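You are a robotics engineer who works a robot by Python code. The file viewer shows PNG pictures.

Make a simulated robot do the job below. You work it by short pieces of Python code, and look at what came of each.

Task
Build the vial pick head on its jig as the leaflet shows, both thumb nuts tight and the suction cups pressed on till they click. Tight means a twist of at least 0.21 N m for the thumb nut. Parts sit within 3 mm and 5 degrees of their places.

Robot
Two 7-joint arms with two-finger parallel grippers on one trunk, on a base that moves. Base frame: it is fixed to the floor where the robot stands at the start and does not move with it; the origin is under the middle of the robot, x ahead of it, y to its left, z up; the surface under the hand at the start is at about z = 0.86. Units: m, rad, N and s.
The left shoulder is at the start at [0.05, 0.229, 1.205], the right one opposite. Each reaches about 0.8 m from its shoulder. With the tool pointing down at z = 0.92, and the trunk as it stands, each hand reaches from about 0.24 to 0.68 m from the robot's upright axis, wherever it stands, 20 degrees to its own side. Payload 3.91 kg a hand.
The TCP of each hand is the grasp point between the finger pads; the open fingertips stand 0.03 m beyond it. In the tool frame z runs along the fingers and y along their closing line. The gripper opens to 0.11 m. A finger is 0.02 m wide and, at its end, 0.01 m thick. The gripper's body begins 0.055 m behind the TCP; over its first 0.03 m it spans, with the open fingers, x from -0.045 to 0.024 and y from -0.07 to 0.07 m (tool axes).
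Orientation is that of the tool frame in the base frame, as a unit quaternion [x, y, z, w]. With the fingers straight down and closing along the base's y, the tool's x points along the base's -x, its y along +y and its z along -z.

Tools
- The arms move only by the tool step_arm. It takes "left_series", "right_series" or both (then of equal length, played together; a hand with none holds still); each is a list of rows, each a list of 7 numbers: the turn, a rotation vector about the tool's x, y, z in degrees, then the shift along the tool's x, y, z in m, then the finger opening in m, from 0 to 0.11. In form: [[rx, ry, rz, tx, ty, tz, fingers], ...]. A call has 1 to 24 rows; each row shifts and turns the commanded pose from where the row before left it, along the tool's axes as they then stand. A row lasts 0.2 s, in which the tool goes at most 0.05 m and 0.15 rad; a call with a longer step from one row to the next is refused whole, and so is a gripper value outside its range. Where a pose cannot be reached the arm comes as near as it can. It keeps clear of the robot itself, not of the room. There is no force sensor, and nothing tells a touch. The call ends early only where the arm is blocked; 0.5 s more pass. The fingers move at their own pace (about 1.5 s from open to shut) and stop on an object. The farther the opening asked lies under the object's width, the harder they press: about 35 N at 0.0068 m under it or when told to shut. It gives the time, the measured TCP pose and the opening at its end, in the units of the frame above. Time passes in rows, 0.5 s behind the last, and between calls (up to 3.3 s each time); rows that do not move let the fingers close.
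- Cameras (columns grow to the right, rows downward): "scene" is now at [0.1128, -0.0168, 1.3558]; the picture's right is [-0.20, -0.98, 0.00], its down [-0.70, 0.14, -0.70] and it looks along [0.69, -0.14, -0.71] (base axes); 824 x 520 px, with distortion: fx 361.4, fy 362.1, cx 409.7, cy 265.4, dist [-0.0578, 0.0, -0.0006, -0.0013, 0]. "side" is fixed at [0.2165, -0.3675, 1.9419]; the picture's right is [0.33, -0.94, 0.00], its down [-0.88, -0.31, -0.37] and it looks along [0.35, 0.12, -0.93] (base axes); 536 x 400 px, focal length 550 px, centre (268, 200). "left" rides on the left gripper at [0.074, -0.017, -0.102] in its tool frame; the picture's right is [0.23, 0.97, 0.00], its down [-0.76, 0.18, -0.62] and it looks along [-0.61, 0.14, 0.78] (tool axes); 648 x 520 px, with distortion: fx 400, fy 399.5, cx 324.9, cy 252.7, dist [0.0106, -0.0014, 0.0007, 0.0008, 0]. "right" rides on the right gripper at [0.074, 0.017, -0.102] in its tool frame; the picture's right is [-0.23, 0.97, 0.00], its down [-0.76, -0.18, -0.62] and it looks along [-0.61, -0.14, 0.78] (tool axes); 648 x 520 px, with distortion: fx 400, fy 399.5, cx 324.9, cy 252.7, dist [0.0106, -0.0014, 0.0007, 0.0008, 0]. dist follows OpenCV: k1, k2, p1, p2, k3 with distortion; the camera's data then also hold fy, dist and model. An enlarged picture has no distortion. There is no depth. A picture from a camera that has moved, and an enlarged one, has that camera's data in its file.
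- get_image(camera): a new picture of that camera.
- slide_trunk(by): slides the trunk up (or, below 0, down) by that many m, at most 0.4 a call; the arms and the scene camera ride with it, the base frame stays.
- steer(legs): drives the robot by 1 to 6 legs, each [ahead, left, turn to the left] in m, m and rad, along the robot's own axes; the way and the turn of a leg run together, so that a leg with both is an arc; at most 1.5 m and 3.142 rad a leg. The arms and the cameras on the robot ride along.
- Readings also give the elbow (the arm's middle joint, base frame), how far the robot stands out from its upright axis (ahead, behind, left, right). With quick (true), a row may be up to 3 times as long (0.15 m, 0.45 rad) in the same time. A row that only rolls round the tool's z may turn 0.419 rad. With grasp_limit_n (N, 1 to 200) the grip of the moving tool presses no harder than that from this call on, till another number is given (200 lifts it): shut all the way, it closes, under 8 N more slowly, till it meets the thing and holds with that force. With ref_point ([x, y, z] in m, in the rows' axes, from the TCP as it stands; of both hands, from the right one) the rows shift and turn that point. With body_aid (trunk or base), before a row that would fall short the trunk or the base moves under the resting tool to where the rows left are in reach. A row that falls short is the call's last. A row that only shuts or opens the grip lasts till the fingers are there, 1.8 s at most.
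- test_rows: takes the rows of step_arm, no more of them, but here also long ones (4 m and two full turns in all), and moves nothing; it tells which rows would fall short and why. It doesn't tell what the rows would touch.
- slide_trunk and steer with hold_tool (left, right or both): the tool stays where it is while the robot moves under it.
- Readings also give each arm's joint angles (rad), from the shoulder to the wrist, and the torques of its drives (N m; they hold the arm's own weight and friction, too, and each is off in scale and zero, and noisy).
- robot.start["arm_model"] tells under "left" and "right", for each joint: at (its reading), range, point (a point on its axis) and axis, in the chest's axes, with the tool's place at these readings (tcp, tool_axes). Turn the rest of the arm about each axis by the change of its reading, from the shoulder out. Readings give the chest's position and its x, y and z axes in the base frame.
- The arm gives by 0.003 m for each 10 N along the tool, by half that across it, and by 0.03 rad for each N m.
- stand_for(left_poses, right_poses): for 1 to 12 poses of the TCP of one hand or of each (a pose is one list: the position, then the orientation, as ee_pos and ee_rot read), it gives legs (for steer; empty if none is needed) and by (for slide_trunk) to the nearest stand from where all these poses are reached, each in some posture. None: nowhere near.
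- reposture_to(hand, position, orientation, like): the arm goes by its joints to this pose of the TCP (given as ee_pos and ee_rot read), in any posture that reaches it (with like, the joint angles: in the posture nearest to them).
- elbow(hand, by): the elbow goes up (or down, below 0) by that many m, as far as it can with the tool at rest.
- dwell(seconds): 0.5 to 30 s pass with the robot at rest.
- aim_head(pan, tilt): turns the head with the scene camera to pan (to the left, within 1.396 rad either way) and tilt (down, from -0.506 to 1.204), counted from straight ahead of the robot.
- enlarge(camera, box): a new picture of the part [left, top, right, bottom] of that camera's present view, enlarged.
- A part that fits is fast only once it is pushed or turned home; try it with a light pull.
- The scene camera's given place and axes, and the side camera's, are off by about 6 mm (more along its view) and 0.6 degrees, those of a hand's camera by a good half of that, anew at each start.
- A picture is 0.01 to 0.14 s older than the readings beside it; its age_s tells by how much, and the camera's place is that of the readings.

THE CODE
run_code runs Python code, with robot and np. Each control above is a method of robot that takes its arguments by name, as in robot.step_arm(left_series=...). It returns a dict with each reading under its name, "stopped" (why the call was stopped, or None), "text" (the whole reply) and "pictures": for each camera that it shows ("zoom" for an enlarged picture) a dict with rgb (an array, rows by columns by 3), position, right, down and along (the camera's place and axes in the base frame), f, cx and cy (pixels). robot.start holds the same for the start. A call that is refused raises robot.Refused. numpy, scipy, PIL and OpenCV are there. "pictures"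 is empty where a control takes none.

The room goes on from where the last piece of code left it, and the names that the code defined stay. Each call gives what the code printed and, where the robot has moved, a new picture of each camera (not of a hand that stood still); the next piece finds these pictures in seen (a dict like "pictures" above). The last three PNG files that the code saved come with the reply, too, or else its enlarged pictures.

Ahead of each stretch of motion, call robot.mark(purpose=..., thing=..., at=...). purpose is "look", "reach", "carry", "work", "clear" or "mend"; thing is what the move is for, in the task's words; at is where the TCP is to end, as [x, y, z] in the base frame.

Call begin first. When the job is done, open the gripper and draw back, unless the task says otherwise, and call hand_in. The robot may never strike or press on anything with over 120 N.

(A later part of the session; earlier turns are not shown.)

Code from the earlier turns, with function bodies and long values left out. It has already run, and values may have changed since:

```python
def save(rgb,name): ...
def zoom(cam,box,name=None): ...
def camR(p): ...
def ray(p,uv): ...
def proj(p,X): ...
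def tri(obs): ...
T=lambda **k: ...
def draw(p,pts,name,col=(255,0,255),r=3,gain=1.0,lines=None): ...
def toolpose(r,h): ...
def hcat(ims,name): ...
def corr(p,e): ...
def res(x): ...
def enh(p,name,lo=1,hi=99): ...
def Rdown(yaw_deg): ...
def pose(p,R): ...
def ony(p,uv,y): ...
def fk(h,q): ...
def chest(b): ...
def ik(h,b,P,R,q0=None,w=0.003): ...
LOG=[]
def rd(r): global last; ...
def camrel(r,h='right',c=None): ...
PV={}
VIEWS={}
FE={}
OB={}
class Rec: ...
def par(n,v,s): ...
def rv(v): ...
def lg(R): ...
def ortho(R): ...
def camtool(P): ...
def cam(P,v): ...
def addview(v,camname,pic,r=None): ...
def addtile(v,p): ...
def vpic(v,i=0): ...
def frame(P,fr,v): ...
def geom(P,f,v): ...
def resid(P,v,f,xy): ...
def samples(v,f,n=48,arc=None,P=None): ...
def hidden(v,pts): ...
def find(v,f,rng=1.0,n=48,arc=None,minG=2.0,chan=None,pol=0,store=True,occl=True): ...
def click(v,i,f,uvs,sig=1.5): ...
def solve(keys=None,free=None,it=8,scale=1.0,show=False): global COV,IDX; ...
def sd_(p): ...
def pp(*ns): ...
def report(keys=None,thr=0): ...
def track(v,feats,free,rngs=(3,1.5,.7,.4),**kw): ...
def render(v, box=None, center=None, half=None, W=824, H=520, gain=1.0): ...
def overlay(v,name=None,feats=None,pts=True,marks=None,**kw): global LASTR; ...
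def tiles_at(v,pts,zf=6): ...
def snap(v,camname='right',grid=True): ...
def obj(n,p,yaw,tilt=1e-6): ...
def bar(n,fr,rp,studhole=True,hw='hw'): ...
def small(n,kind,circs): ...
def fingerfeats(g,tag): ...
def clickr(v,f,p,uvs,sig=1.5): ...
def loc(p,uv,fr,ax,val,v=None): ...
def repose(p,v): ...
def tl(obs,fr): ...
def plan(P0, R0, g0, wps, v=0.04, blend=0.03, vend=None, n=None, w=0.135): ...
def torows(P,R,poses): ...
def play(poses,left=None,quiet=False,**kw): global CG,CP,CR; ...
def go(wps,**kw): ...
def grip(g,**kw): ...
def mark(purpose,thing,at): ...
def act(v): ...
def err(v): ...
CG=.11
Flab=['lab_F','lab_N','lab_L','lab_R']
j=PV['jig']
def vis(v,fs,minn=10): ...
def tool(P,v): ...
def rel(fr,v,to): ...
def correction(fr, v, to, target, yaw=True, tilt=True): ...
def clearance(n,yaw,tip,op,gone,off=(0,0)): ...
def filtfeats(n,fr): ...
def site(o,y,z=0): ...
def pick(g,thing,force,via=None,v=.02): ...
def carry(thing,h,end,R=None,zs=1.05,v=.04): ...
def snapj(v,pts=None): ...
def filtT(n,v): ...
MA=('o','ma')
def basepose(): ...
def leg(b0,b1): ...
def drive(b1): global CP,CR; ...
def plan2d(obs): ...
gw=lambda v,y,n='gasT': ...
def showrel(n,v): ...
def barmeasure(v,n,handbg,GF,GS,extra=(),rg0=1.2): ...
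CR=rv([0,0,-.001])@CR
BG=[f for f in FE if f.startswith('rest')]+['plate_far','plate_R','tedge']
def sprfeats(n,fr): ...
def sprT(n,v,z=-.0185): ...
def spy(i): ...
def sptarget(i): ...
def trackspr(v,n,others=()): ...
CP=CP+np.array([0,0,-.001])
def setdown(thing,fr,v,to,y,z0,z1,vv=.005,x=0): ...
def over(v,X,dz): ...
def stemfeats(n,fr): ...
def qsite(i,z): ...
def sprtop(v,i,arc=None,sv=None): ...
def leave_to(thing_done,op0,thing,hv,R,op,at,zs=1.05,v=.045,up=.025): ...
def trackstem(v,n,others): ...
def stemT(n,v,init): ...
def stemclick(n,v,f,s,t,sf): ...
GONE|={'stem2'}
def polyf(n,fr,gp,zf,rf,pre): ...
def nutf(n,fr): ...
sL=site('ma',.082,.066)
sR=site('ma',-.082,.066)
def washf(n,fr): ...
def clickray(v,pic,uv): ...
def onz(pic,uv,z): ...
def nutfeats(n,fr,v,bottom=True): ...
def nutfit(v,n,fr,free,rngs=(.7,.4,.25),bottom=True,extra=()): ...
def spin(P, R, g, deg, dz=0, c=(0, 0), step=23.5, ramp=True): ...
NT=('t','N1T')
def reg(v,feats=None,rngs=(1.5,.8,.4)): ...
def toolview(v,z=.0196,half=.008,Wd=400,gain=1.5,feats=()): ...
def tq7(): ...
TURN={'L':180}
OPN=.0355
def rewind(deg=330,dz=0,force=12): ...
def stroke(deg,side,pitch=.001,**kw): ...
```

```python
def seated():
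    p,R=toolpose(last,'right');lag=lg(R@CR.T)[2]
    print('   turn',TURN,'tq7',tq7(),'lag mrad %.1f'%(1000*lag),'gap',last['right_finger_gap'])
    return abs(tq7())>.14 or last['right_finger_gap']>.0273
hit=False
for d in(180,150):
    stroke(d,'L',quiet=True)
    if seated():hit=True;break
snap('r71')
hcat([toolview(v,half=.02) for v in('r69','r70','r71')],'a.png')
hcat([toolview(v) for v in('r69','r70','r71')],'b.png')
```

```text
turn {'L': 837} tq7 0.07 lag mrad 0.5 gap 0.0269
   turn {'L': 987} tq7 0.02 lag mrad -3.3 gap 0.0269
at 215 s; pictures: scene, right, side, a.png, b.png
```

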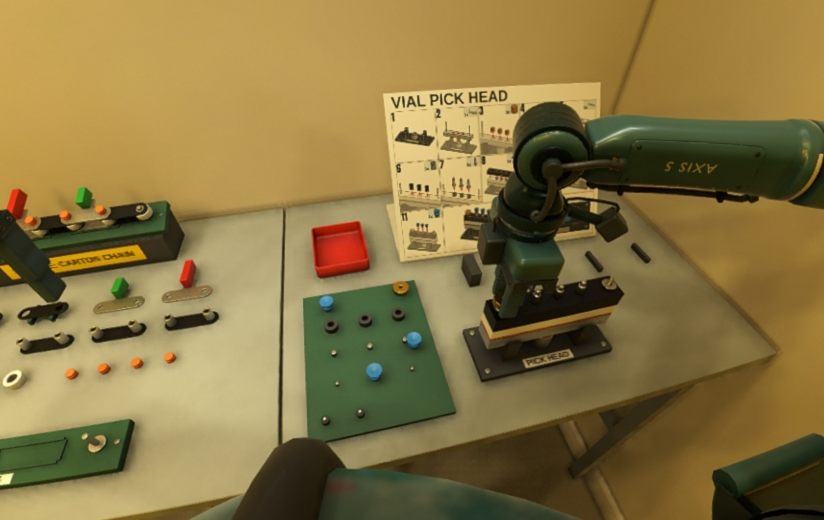

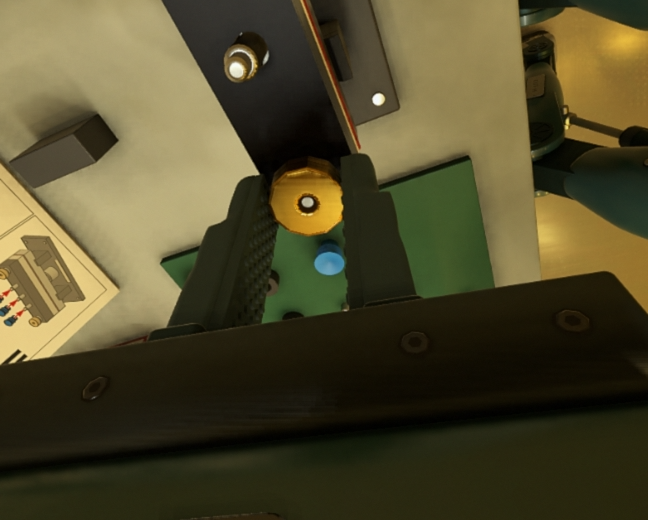

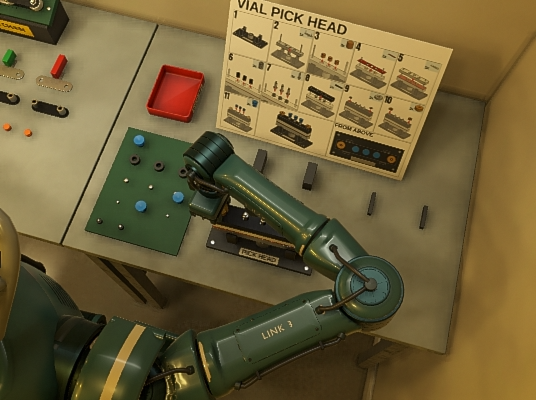

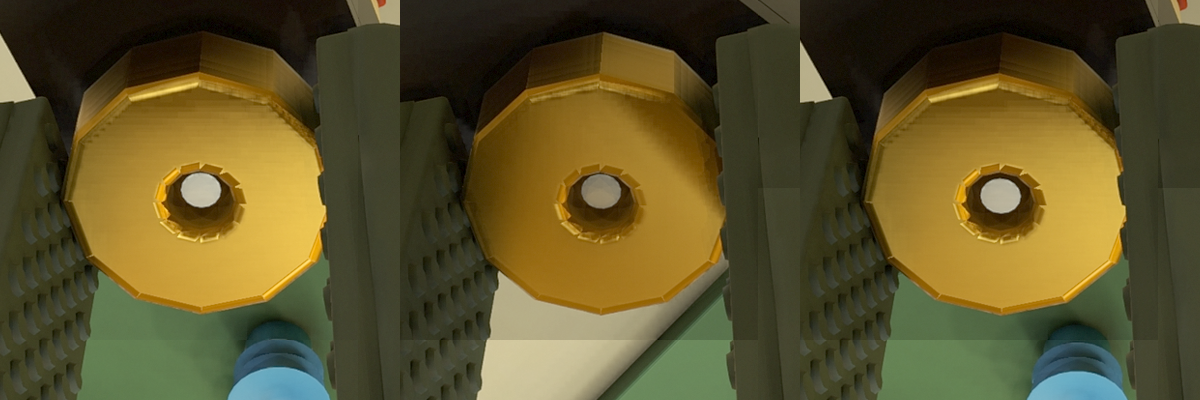

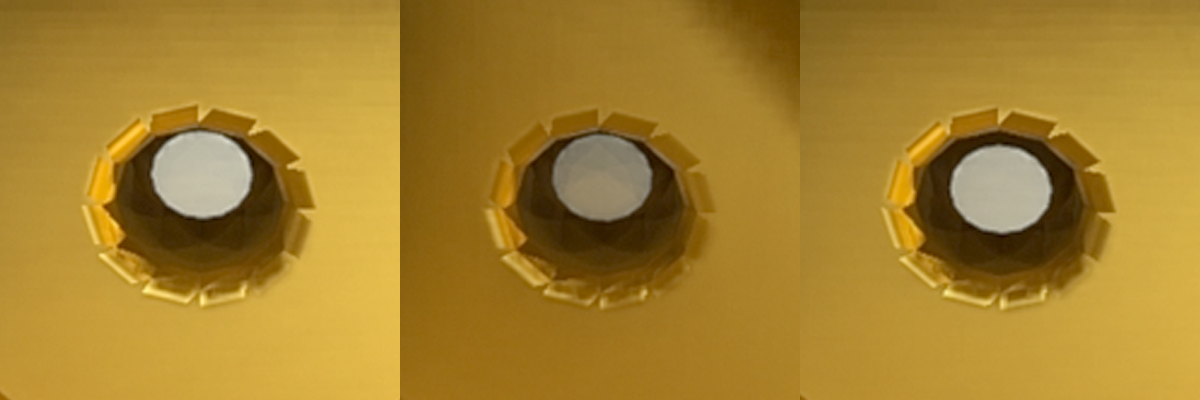

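```python
rewind(330,.0003)
hit=False
for d in(84,82,82,82):
    stroke(d,'L',quiet=True)
    if seated():hit=True;break
snap('r72')
hcat([toolview(v,half=.02) for v in('r70','r71','r72')],'a.png')
hcat([toolview(v) for v in('r70','r71','r72')],'b.png')
```

```text
t 220.3 stopped None R [0.5317, -0.1656, 1.0146] [-0.462, 0.887, 0.004, 0.0] gap 0.027 
  q [1.641, 0.951, -1.667, 2.122, -1.553, 1.511, -2.899] tq [10.73, -0.14, 4.91, -0.37, -0.15, 0.01, 0.0] elb [0.4065, -0.4423, 1.223] chest [0.1445, 0.0198, 1.2094]
  read-cmd [-0.2  1.4 -1.8] [7.1 3.7 0.5] rows 17
   turn {'L': 1071} tq7 0.02 lag mrad 0.7 gap 0.027
   turn {'L': 1153} tq7 0.0 lag mrad -0.5 gap 0.027
   turn {'L': 1235} tq7 -0.01 lag mrad -3.7 gap 0.027
   turn {'L': 1317} tq7 -0.01 lag mrad 3.8 gap 0.027
at 226 s; pictures: scene, side, a.png, b.png
```

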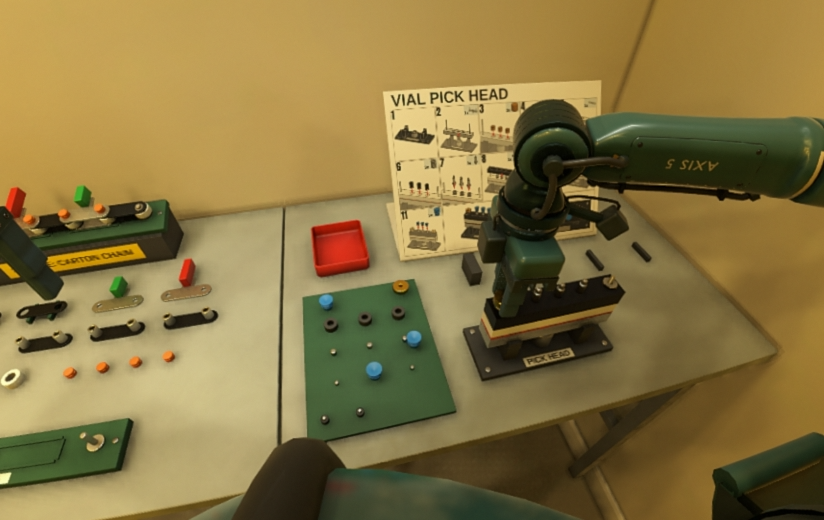

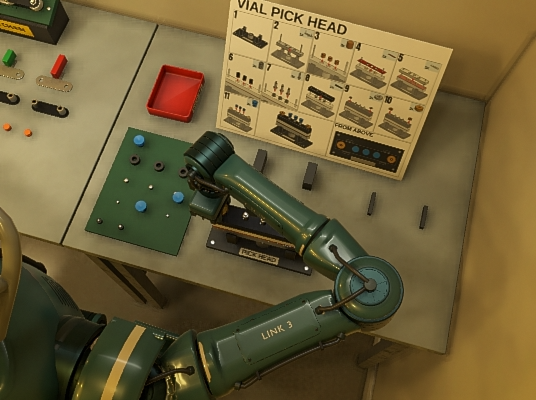

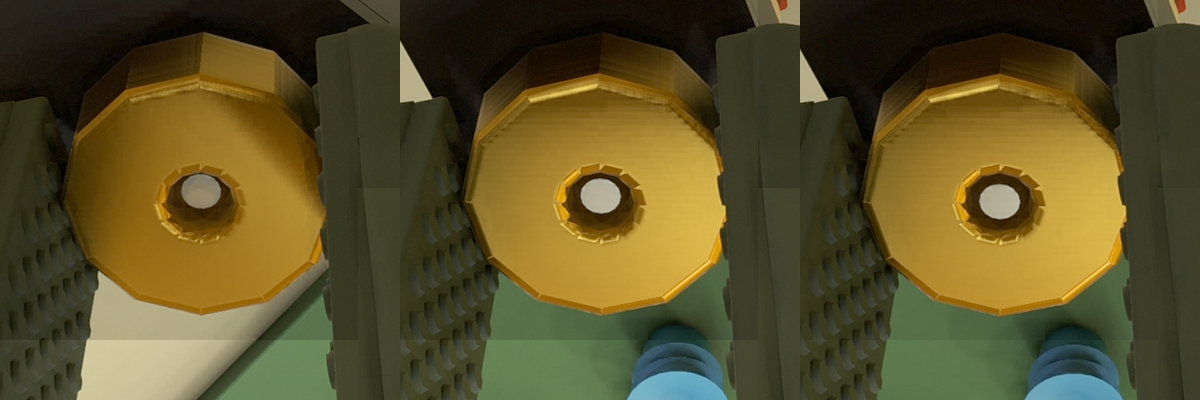

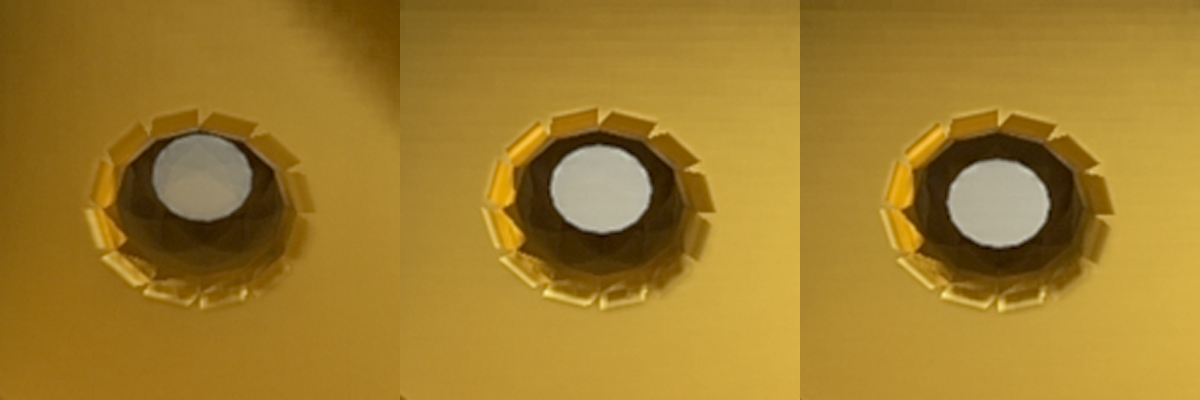

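```python
rewind(330,.0003)
hit=False
for d in(70,46,46,46,46,38,38):
    stroke(d,'L',quiet=True)
    if seated() or tq7()>.1:hit=True;break
snap('r73')
hcat([toolview(v,half=.02) for v in('r71','r72','r73')],'a.png')
hcat([toolview(v) for v in('r71','r72','r73')],'b.png')
```

```text
t 230.4 stopped None R [0.5319, -0.1676, 1.0141] [-0.463, 0.886, 0.0, 0.0] gap 0.027 
  q [1.651, 0.946, -1.676, 2.122, -1.55, 1.515, -2.897] tq [10.73, -0.47, 4.85, -0.6, -0.13, 0.13, 0.01] elb [0.4073, -0.4412, 1.2196] chest [0.1435, 0.0203, 1.207]
  read-cmd [ 0.  -0.6 -1.7] [0.  0.  3.2] rows 17
   turn {'L': 1387} tq7 -0.01 lag mrad -5.0 gap 0.0269
   turn {'L': 1433} tq7 0.02 lag mrad 1.3 gap 0.0269
   turn {'L': 1479} tq7 0.07 lag mrad 1.3 gap 0.0269
   turn {'L': 1525} tq7 0.19 lag mrad -0.7 gap 0.0269
at 234 s; pictures: scene, right, side, a.png, b.png
```

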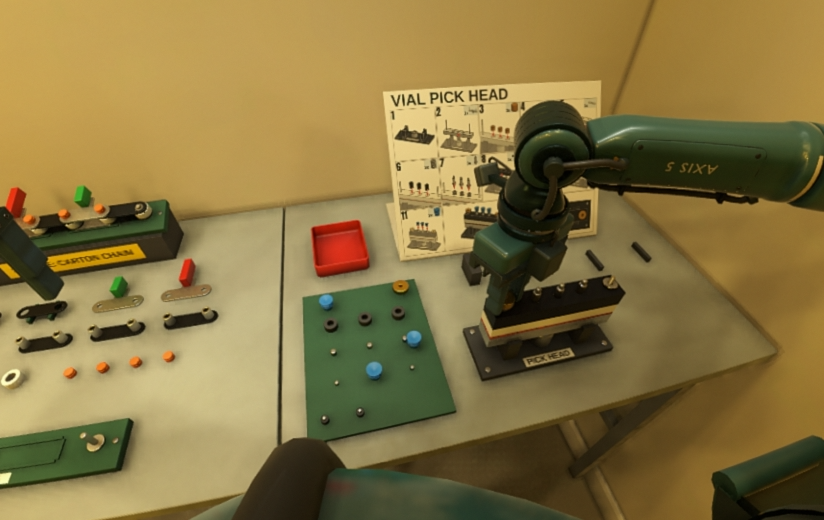

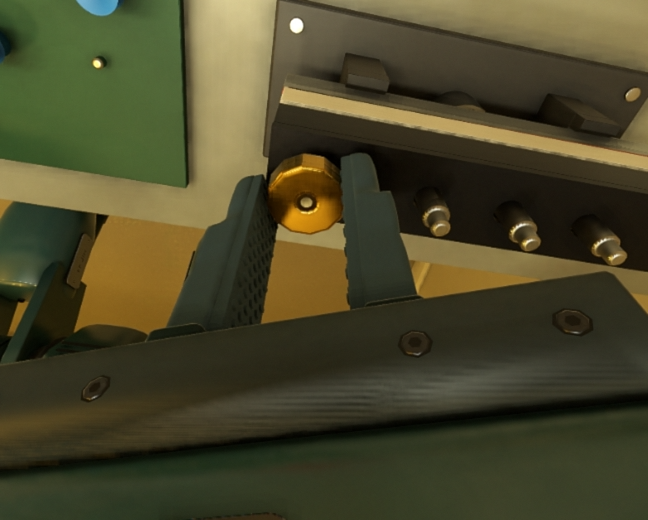

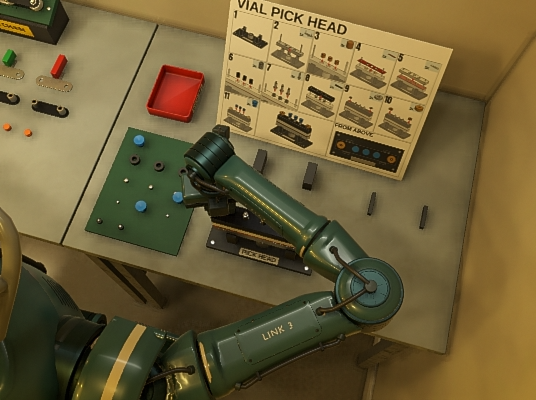

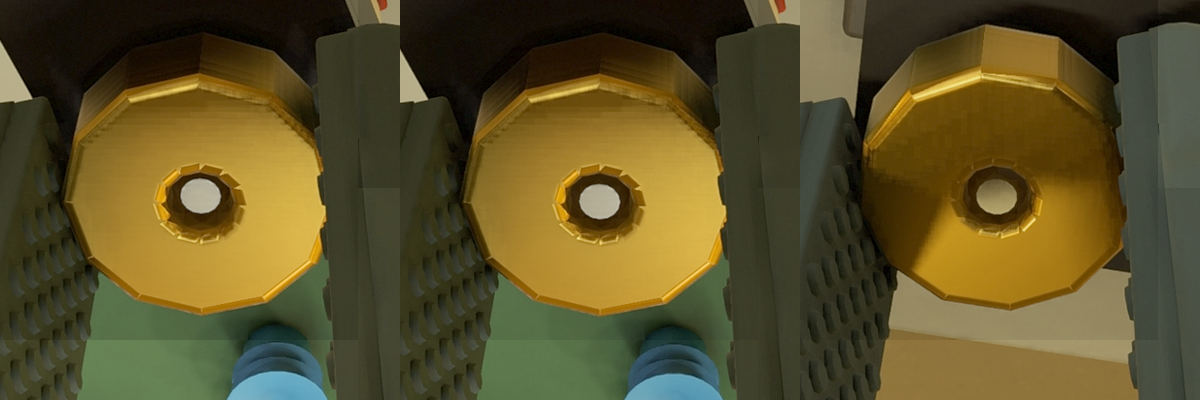

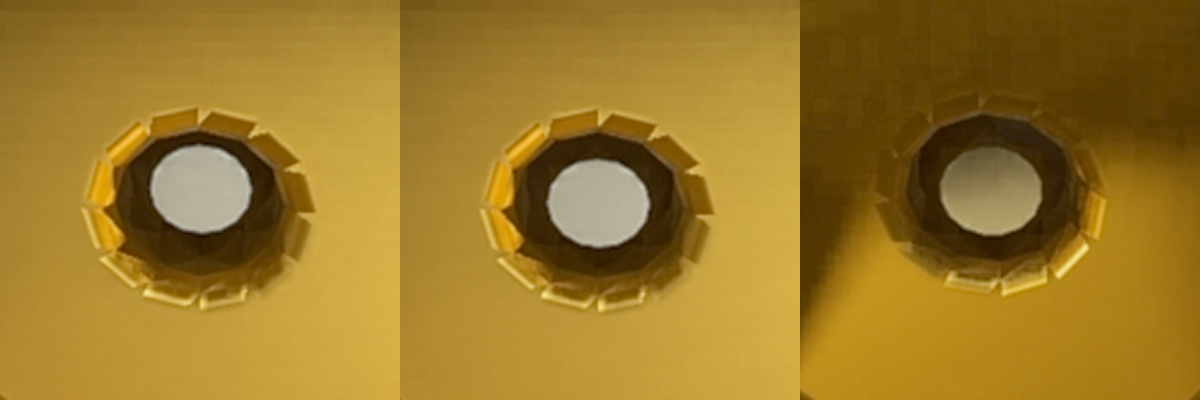

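```python
r=robot.get_image(camera='right');print([k for k in r]);print(r['text'][:1500])
r=robot.test_rows(right_series=[[0,0,5,0,0,0,0]]);print([k for k in r])
print([l['right_joint torques'][6] for l in LOG[-40:]])
par('N1U',[0,0,-.0194,0,0,.07],[.001,.0006,.0005,1e-6,.003,.1])
F_=nutfit('r73','N1U',('t','N1U'),['N1U'],rngs=(1,.5,.25));pp('N1U')
overlay('r73','a.png',feats=F_,center=sL,half=.025)
```

```text
['stopped', 'text', 'taken', 'pictures']
taken
['stopped', 'text', 'every row is in reach', 'pictures']
[0.0, -0.07, 0.01, 0.01, -0.06, -0.02, 0.0, 0.0, 0.0, -0.03, -0.02, -0.07, -0.02, 0.0, -0.02, -0.02, 0.02, -0.02, -0.05, -0.05, -0.04, -0.06, -0.02, 0.03, -0.01, -0.01, -0.04, -0.01, 0.07, 0.02, 0.0, 0.02, 0.0, -0.01, -0.01, 0.01, -0.01, 0.02, 0.07, 0.19]
N1U [ -0.95  -0.09 -17.83   0.    14.66 114.05] +- [0.04 0.02 0.07 0.   1.69 4.68]
at 234 s; pictures: scene, side, a.png
```

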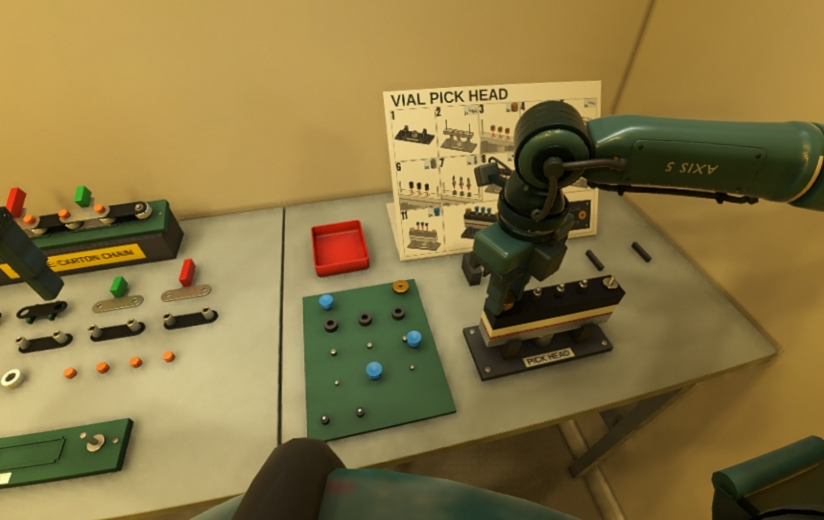

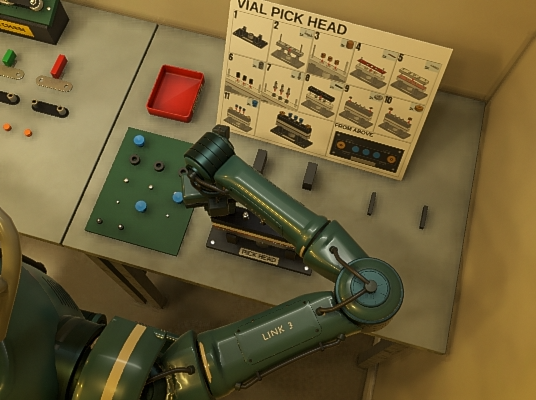

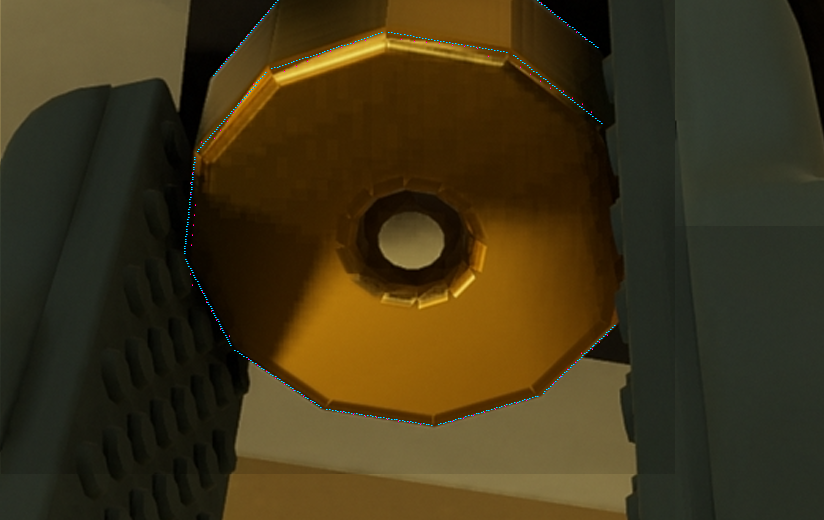

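```python
mark('work','thumb nut',CP)
ps=[(CP,CR,0)]+spin(CP,CR,0,3)
ps+=spin(*ps[-1],3)
play(ps,grasp_limit_n=30,quiet=True);TURN['L']+=6;seated()
snap('r74')
def nutyaw(v,g=.07):
    par('N1U',[-.0005,0,-.0185,0,0,g],[.001,.0006,.0008,1e-6,.003,.1]);F_=nutfit(v,'N1U',('t','N1U'),['N1U'],rngs=(1,.5,.25))
    p,R=frame(PV,('t','N1U'),v);print(v,'in tool',np.round(PV['N1U'][:3]*1000,1),'lag deg %.1f'%np.degrees(PV['N1U'][5]),'world yaw %.1f'%np.degrees(np.arctan2(R[1,0],R[0,0])));return F_
nutyaw('r73',.11);F_=nutyaw('r74',.09)
hcat([toolview(v,half=.02) for v in('r72','r73')]+[toolview('r74',half=.02,feats=F_)],'a.png')
```

```text
turn {'L': 1531} tq7 0.31 lag mrad 5.5 gap 0.0263
r73 in tool [ -1.   -0.1 -17.8] lag deg 6.5 world yaw -146.5
r74 in tool [ -0.9  -0.1 -17.9] lag deg 6.5 world yaw -152.1
at 235 s; pictures: scene, right, side, a.png
```

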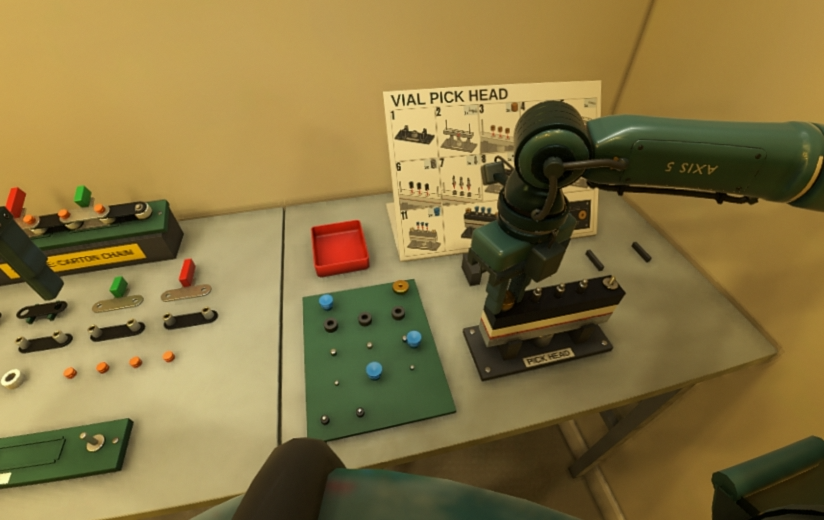

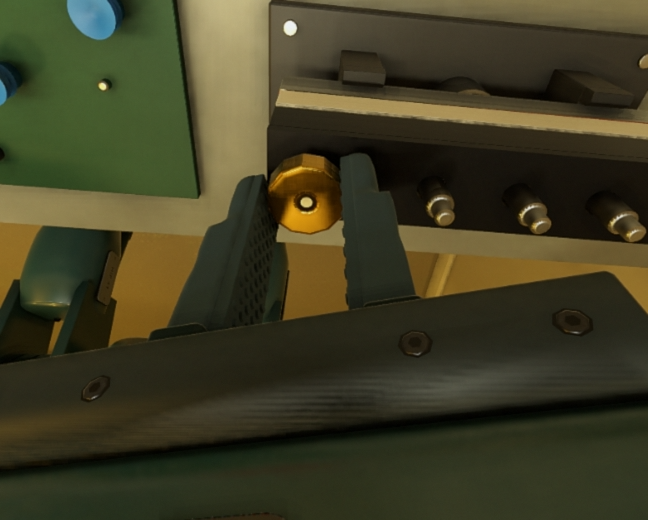

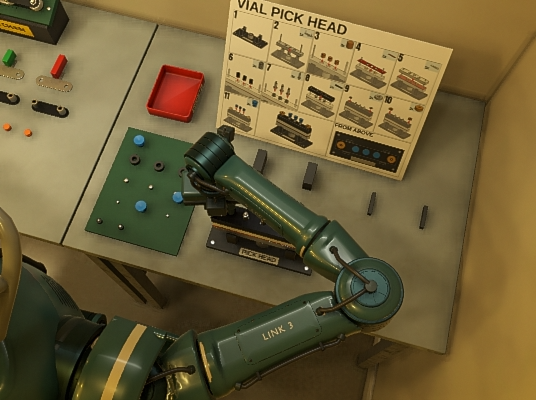

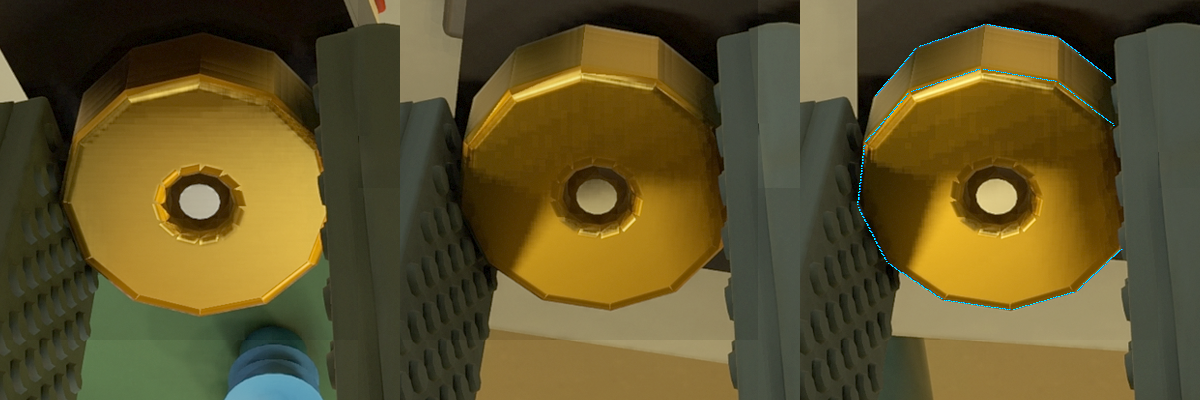

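```python
mark('work','thumb nut',CP)
play(spin(CP,CR,0,4),quiet=True);TURN['L']+=4;seated()
snap('r75');F_=nutyaw('r75',.11);rd(last)
print([ (y,round(clearance('nut2',y,.004,.037,GONE)[0]*1000,1)) for y in np.degrees(PV['N2'][5])+np.arange(-150,61,30)])
```

```text
turn {'L': 1535} tq7 0.32 lag mrad 12.5 gap 0.0262
r75 in tool [ -1.1  -0.1 -17.9] lag deg 8.3 world yaw -154.1
t 235.3 stopped None R [0.5331, -0.1678, 1.013] [0.988, 0.154, 0.002, 0.001] gap 0.0262 
  q [1.663, 0.949, -1.688, 2.126, -1.55, 1.506, 0.901] tq [10.02, 0.08, 5.01, -0.82, -0.1, 0.01, 0.32] elb [0.4063, -0.4402, 1.224] chest [0.1443, 0.0208, 1.2056]
[(np.float64(-162.8286892183846), np.float64(24.9)), (np.float64(-132.8286892183846), np.float64(11.9)), (np.float64(-102.82868921838461), np.float64(12.1)), (np.float64(-72.82868921838461), np.float64(11.4)), (np.float64(-42.82868921838461), np.float64(24.1)), (np.float64(-12.828689218384609), np.float64(35.1)), (np.float64(17.17131078161539), np.float64(24.9)), (np.float64(47.17131078161539), np.float64(11.9))]
at 235 s; pictures: scene, right, side, 1882_zoom.png, 1883_zoom.png, 1884_zoom.png
```

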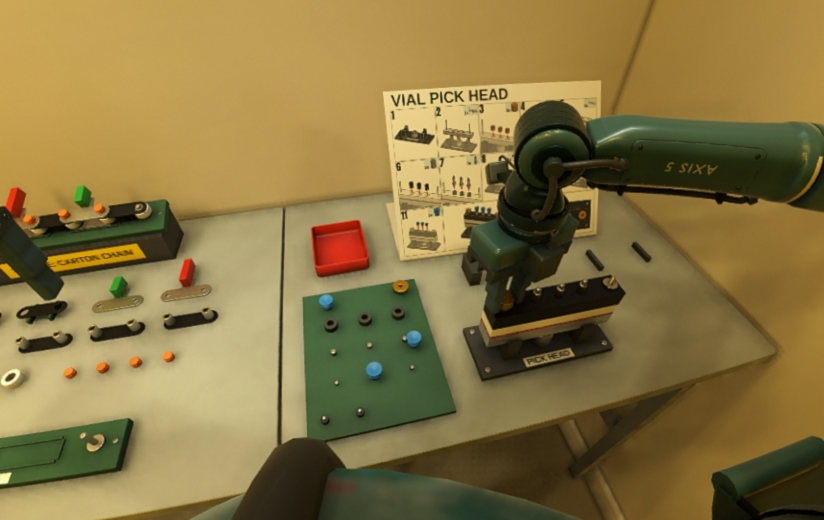

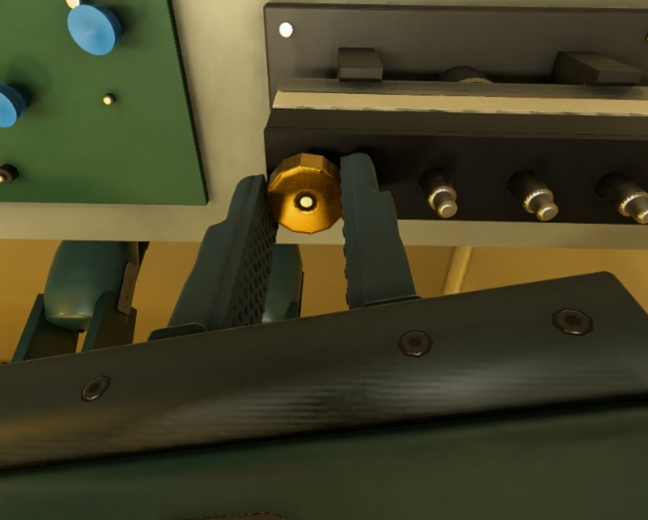

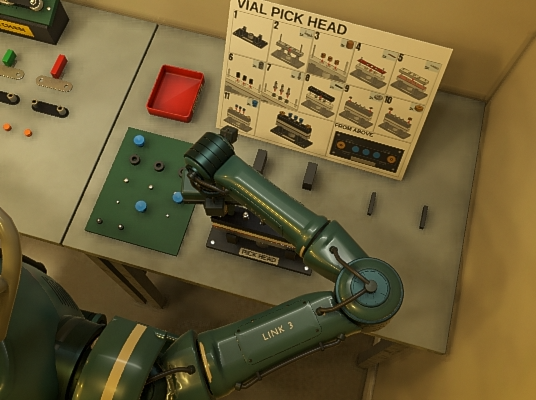

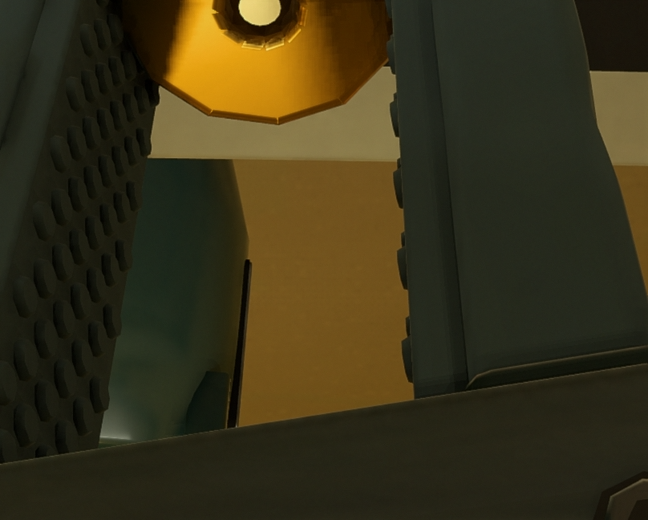

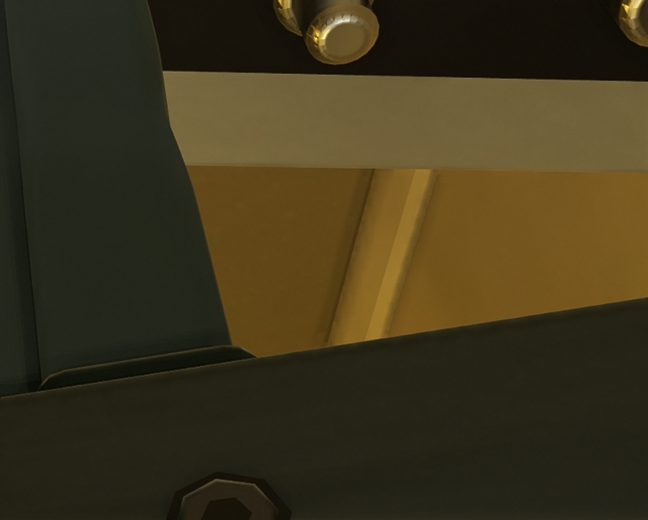

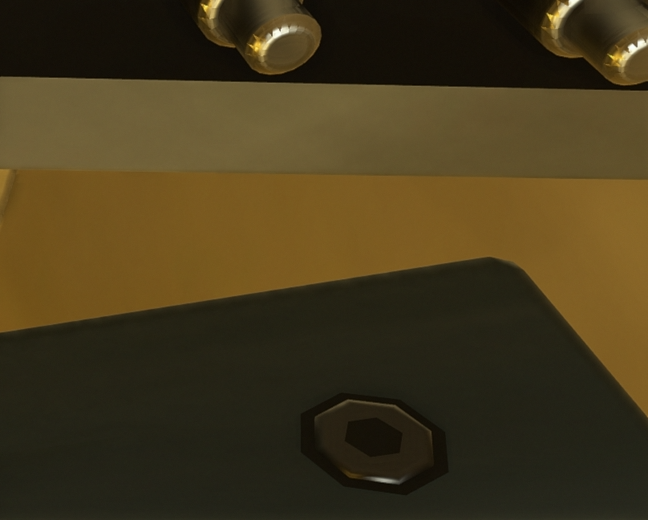

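```python
Rn=Rdown(-72.8);n2=np.r_[PV['N2'][:2],.9018]
leave_to('thumb nut',.037,'thumb nut',np.r_[n2[:2],.932],Rn,.037,n2,zs=1.048,up=.02)
snap('r76')
track('r76',['cup2','cup3','cup1'],['v:r76'],rngs=(1.5,.7,.4));err('r76');report([k for k in OB if k[0]=='r76'])
par('N2x',np.r_[PV['N2'][:2],.8823,0,0,PV['N2'][5]],[.001,.001,.0002,1e-6,1e-6,.05]);nutf('N2x',('o','N2x'));F2=nutfit('r76','N2x',('o','N2x'),['N2x'],rngs=(1,.5,.25));pp('N2x')
overlay('r76','a.png',feats=F2+['N2x_h'],center=PV['N2'][:3],half=.03,gain=1.3)
g=over('r76',PV['N2x'][:3],.0195);print(g,np.degrees(PV['N2x'][5]))
snap('s76','scene');VIEWS['s76']['toolview']='r76'
tiles_at('s76',[j[:3]+[-.03,.085,-.02],j[:3]+[-.03,-.06,-.02],site('ma',.07,.05),site('ma',-.07,.05),site('ma',0,.05)])
track('s76',['js0','js1','js3']+Flab,['v:s76'],rngs=(2,1,.5))
overlay('s76','b.png',feats=['ma_tipL','ma_tipR','tb_F','tb_R'],center=site('ma',0,.04),half=.12,gain=1.4,W=1200,H=700)
```

```text
t 239.7 stopped None R [0.674, -0.0498, 0.9299] [0.594, 0.805, 0.001, -0.001] gap 0.0365 
  q [1.471, 0.372, -1.702, 1.337, -1.62, 1.384, -0.86] tq [15.44, 0.73, 4.84, -0.2, -0.19, -0.11, -0.03] elb [0.5016, -0.2896, 1.1757] chest [0.1438, 0.0199, 1.2068]
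  read-cmd [ 2.   0.4 -2.1] [ 2.8  0.4 -0.8] rows 17
r76 actual-cmd mm [ 0.98 -0.41 -2.84] mrad [ 3.96  1.01 -0.93]
r76/cup2 n29 0.2 in100%; 
N2x [ 671.87  -50.5   881.77    0.      0.   -230.67] +- [0.01 0.04 0.08 0.   0.   4.84]
[ 0.6717 -0.0504  0.9033] -13.21664950075548
at 240 s; pictures: scene, right, side, a.png, b.png
```

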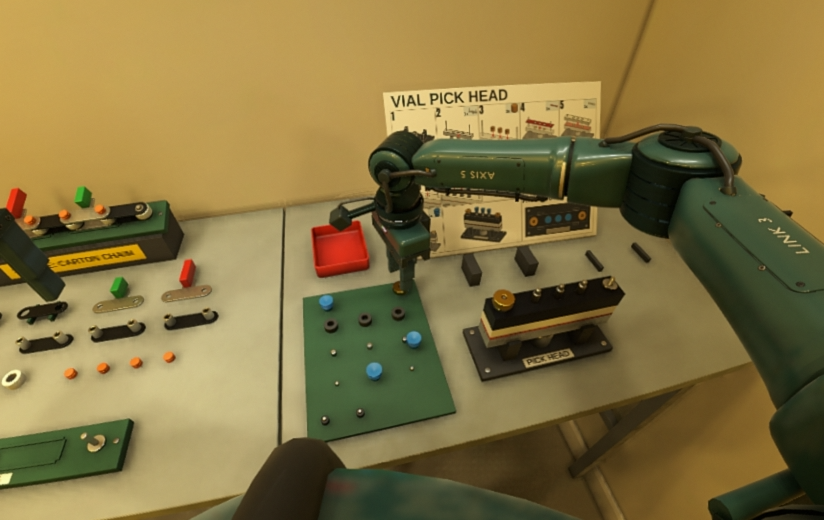

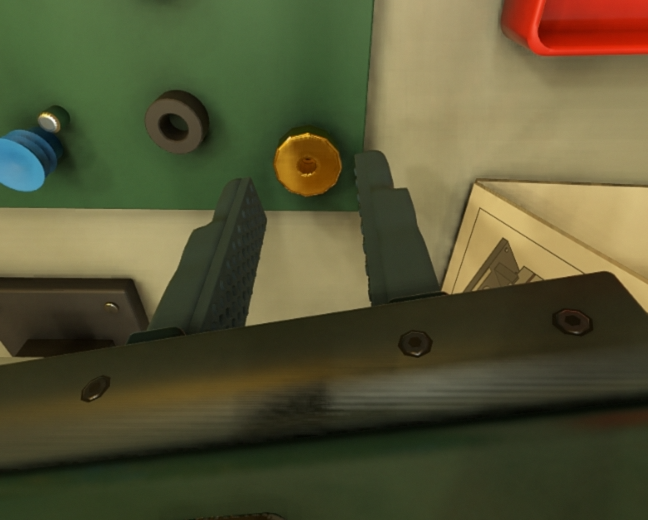

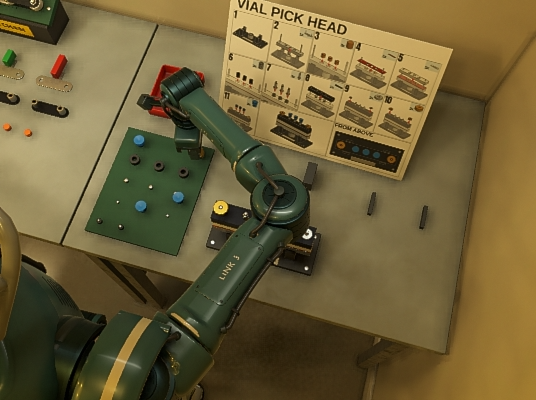

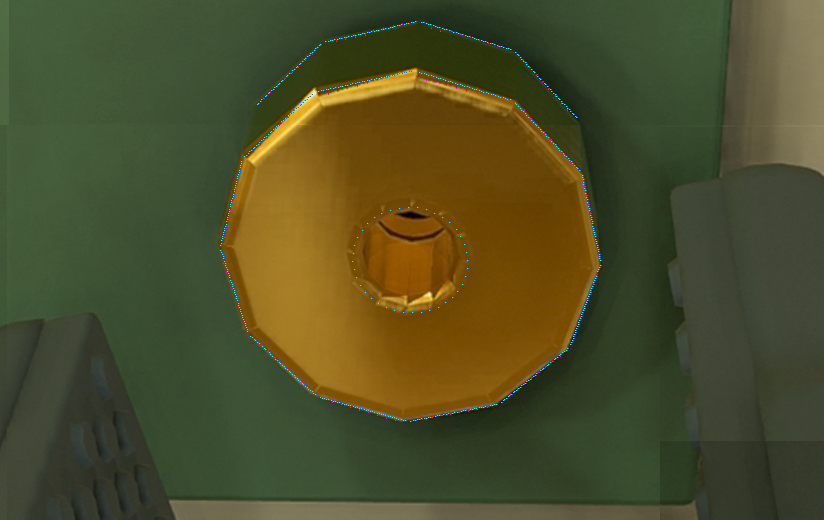

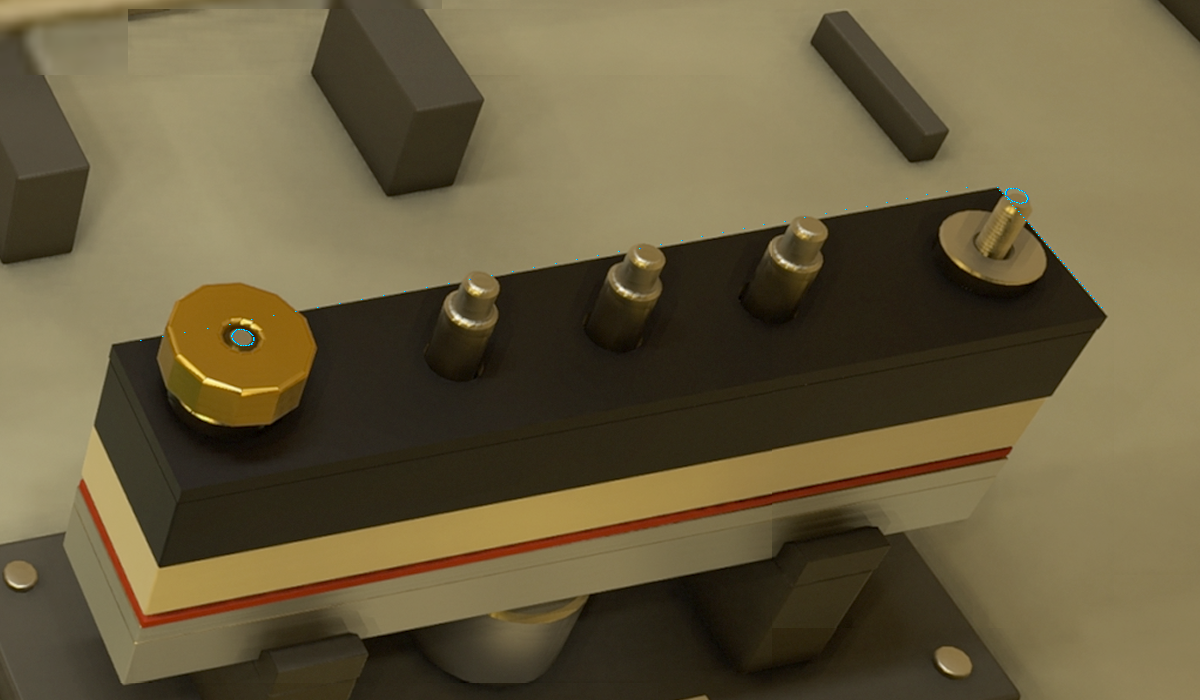

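```python
print({f:FE[f][1] for f in BG+['js0','lab_F','ma_tipL','V0_t','tb_F']})
par('mb',PV['ma'],[.002,.002,1e-6,1e-6,1e-6,.02]);MB=('o','mb')
FE['mb_tipL']=('circle',MB,FE['ma_tipL'][2]);FE['mb_tipR']=('circle',MB,FE['ma_tipR'][2])
PV['mb'][:]=PV['ma']+[-.0005,0,0,0,0,-.007]
TB=('c',MB,'tb')
for f in('tb_F','tb_N','tb_L','tb_R'):FE[f+'2']=('line',TB,FE[f][2])
for i in range(3):FE['V%d_u'%i]=('circle',('c',MB,'V%d'%i),FE['V0_t'][2])
track('s76',['mb_tipL','mb_tipR','tb_F2','tb_R2','V0_u','V1_u','V2_u'],['mb'],rngs=(.8,.5,.3));print((PV['mb']-PV['ma'])*1000)
a=overlay('s76',None,feats=['mb_tipL','mb_tipR','tb_F2','tb_R2','V0_u','V1_u','V2_u'],center=site('ma',-.06,.06),half=.04,gain=1.4,W=600,H=500)
b=overlay('s76',None,feats=['mb_tipL','mb_tipR','tb_F2','tb_R2','V0_u','V1_u','V2_u'],center=site('ma',.06,.06),half=.04,gain=1.4,W=600,H=500);hcat([b,a],'a.png')
print(site('mb',-.082,.066)-sR,site('mb',.082,.066)-sL)
```

```text
{'restL_far': ('o', 'jig'), 'restL_right': ('o', 'jig'), 'restL_vn': ('o', 'jig'), 'restL_bl': ('o', 'jig'), 'restR_far': ('o', 'jig'), 'restR_right': ('o', 'jig'), 'restR_vn': ('o', 'jig'), 'restR_bl': ('o', 'jig'), 'plate_far': ('o', 'jig'), 'plate_R': ('o', 'jig'), 'tedge': ('o', 'jig'), 'js0': ('o', 'jig'), 'lab_F': ('o', 'jig'), 'ma_tipL': ('o', 'ma'), 'V0_t': ('c', ('o', 'ma'), 'V0'), 'tb_F': ('c', ('o', 'ma'), 'tb')}
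[-0.6003  0.1542  0.      0.      0.     -9.1118]
[-0.0013  0.0001  0.    ] [0.0001 0.0002 0.    ]
at 240 s; pictures: a.png
```

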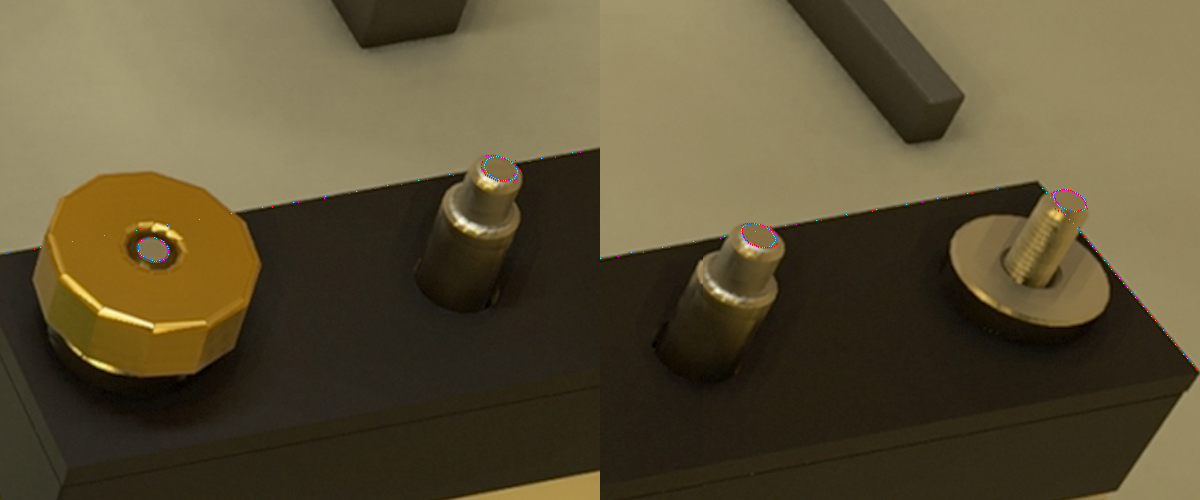

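```python
g[2]=.9029
pick(g,'thumb nut',12,v=.014)
snap('r77')
par('N2T',[0,0,-.0196,0,0,0],[.002,.0002,.0003,1e-6,.002,.03]);nutf('N2T',('t','N2T'));NT2=('t','N2T')
F2=nutfit('r77','N2T',NT2,['N2T'],rngs=(1.2,.5,.25));pp('N2T')
overlay('r77','b.png',feats=F2+['N2T_h'],center=PV['N2'][:3],half=.03,gain=1.3)
assert .024<last['right_finger_gap']<.028
sR=site('mb',-.082,.066);sL=site('mb',.082,.066)
RS=Rdown(21);off=RS@np.diag([-1.,1,-1])@np.r_[PV['N2T'][:2],0]
h=np.r_[sR[:2]-off[:2]+[-.0008,.0008],1.062];mark('carry','thumb nut',np.r_[h[:2],1.019])
a=CP+[0,0,.03]
go([(a,CR,CG),(np.r_[a[:2],1.068],CR,CG),(np.r_[h[:2],1.068],RS,CG),(h,RS,CG)],blend=[.01,.07,.005],v=.045)
GONE.add('nut2')
snapj('78');print(last["right joints allow a turn about the tool's z of"])
overlay('r78','a.png',feats=F2+['mb_tipR','V0_u','js3','js2','tb_F2','tb_R2'],center=sR+[0,0,.005],half=.05,gain=1.3)
```

```text
t 241.9 stopped None R [0.6725, -0.0511, 0.9016] [0.594, 0.805, 0.001, -0.001] gap 0.0267 
  q [1.424, 0.358, -1.723, 1.306, -1.651, 1.337, -0.867] tq [15.79, 0.19, 5.01, -0.08, -0.1, -0.04, -0.04] elb [0.4981, -0.2863, 1.1598] chest [0.1438, 0.0199, 1.2068]
  read-cmd [ 0.8 -0.7 -1.3] [ 2.8  0.4 -0.8] rows 1
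N2T [ -0.3   -0.09 -18.38   0.     3.36   6.11] +- [0.04 0.02 0.08 0.   1.48 5.24]
t 245.8 stopped None R [0.542, -0.3307, 1.0594] [-0.183, 0.983, 0.001, 0.002] gap 0.0264 
  q [1.648, 1.356, -1.515, 1.998, -1.503, 1.679, -2.831] tq [8.47, -0.42, 5.16, -0.5, -0.2, 0.0, 0.0] elb [0.2946, -0.5024, 1.2129] chest [0.1438, 0.0198, 1.2064]
  read-cmd [ 0.4 -1.1 -2.6] [ 2.7 -3.6  1.6] rows 18
[5.76, -0.175]
at 246 s; pictures: scene, right, side, b.png, a.png
```

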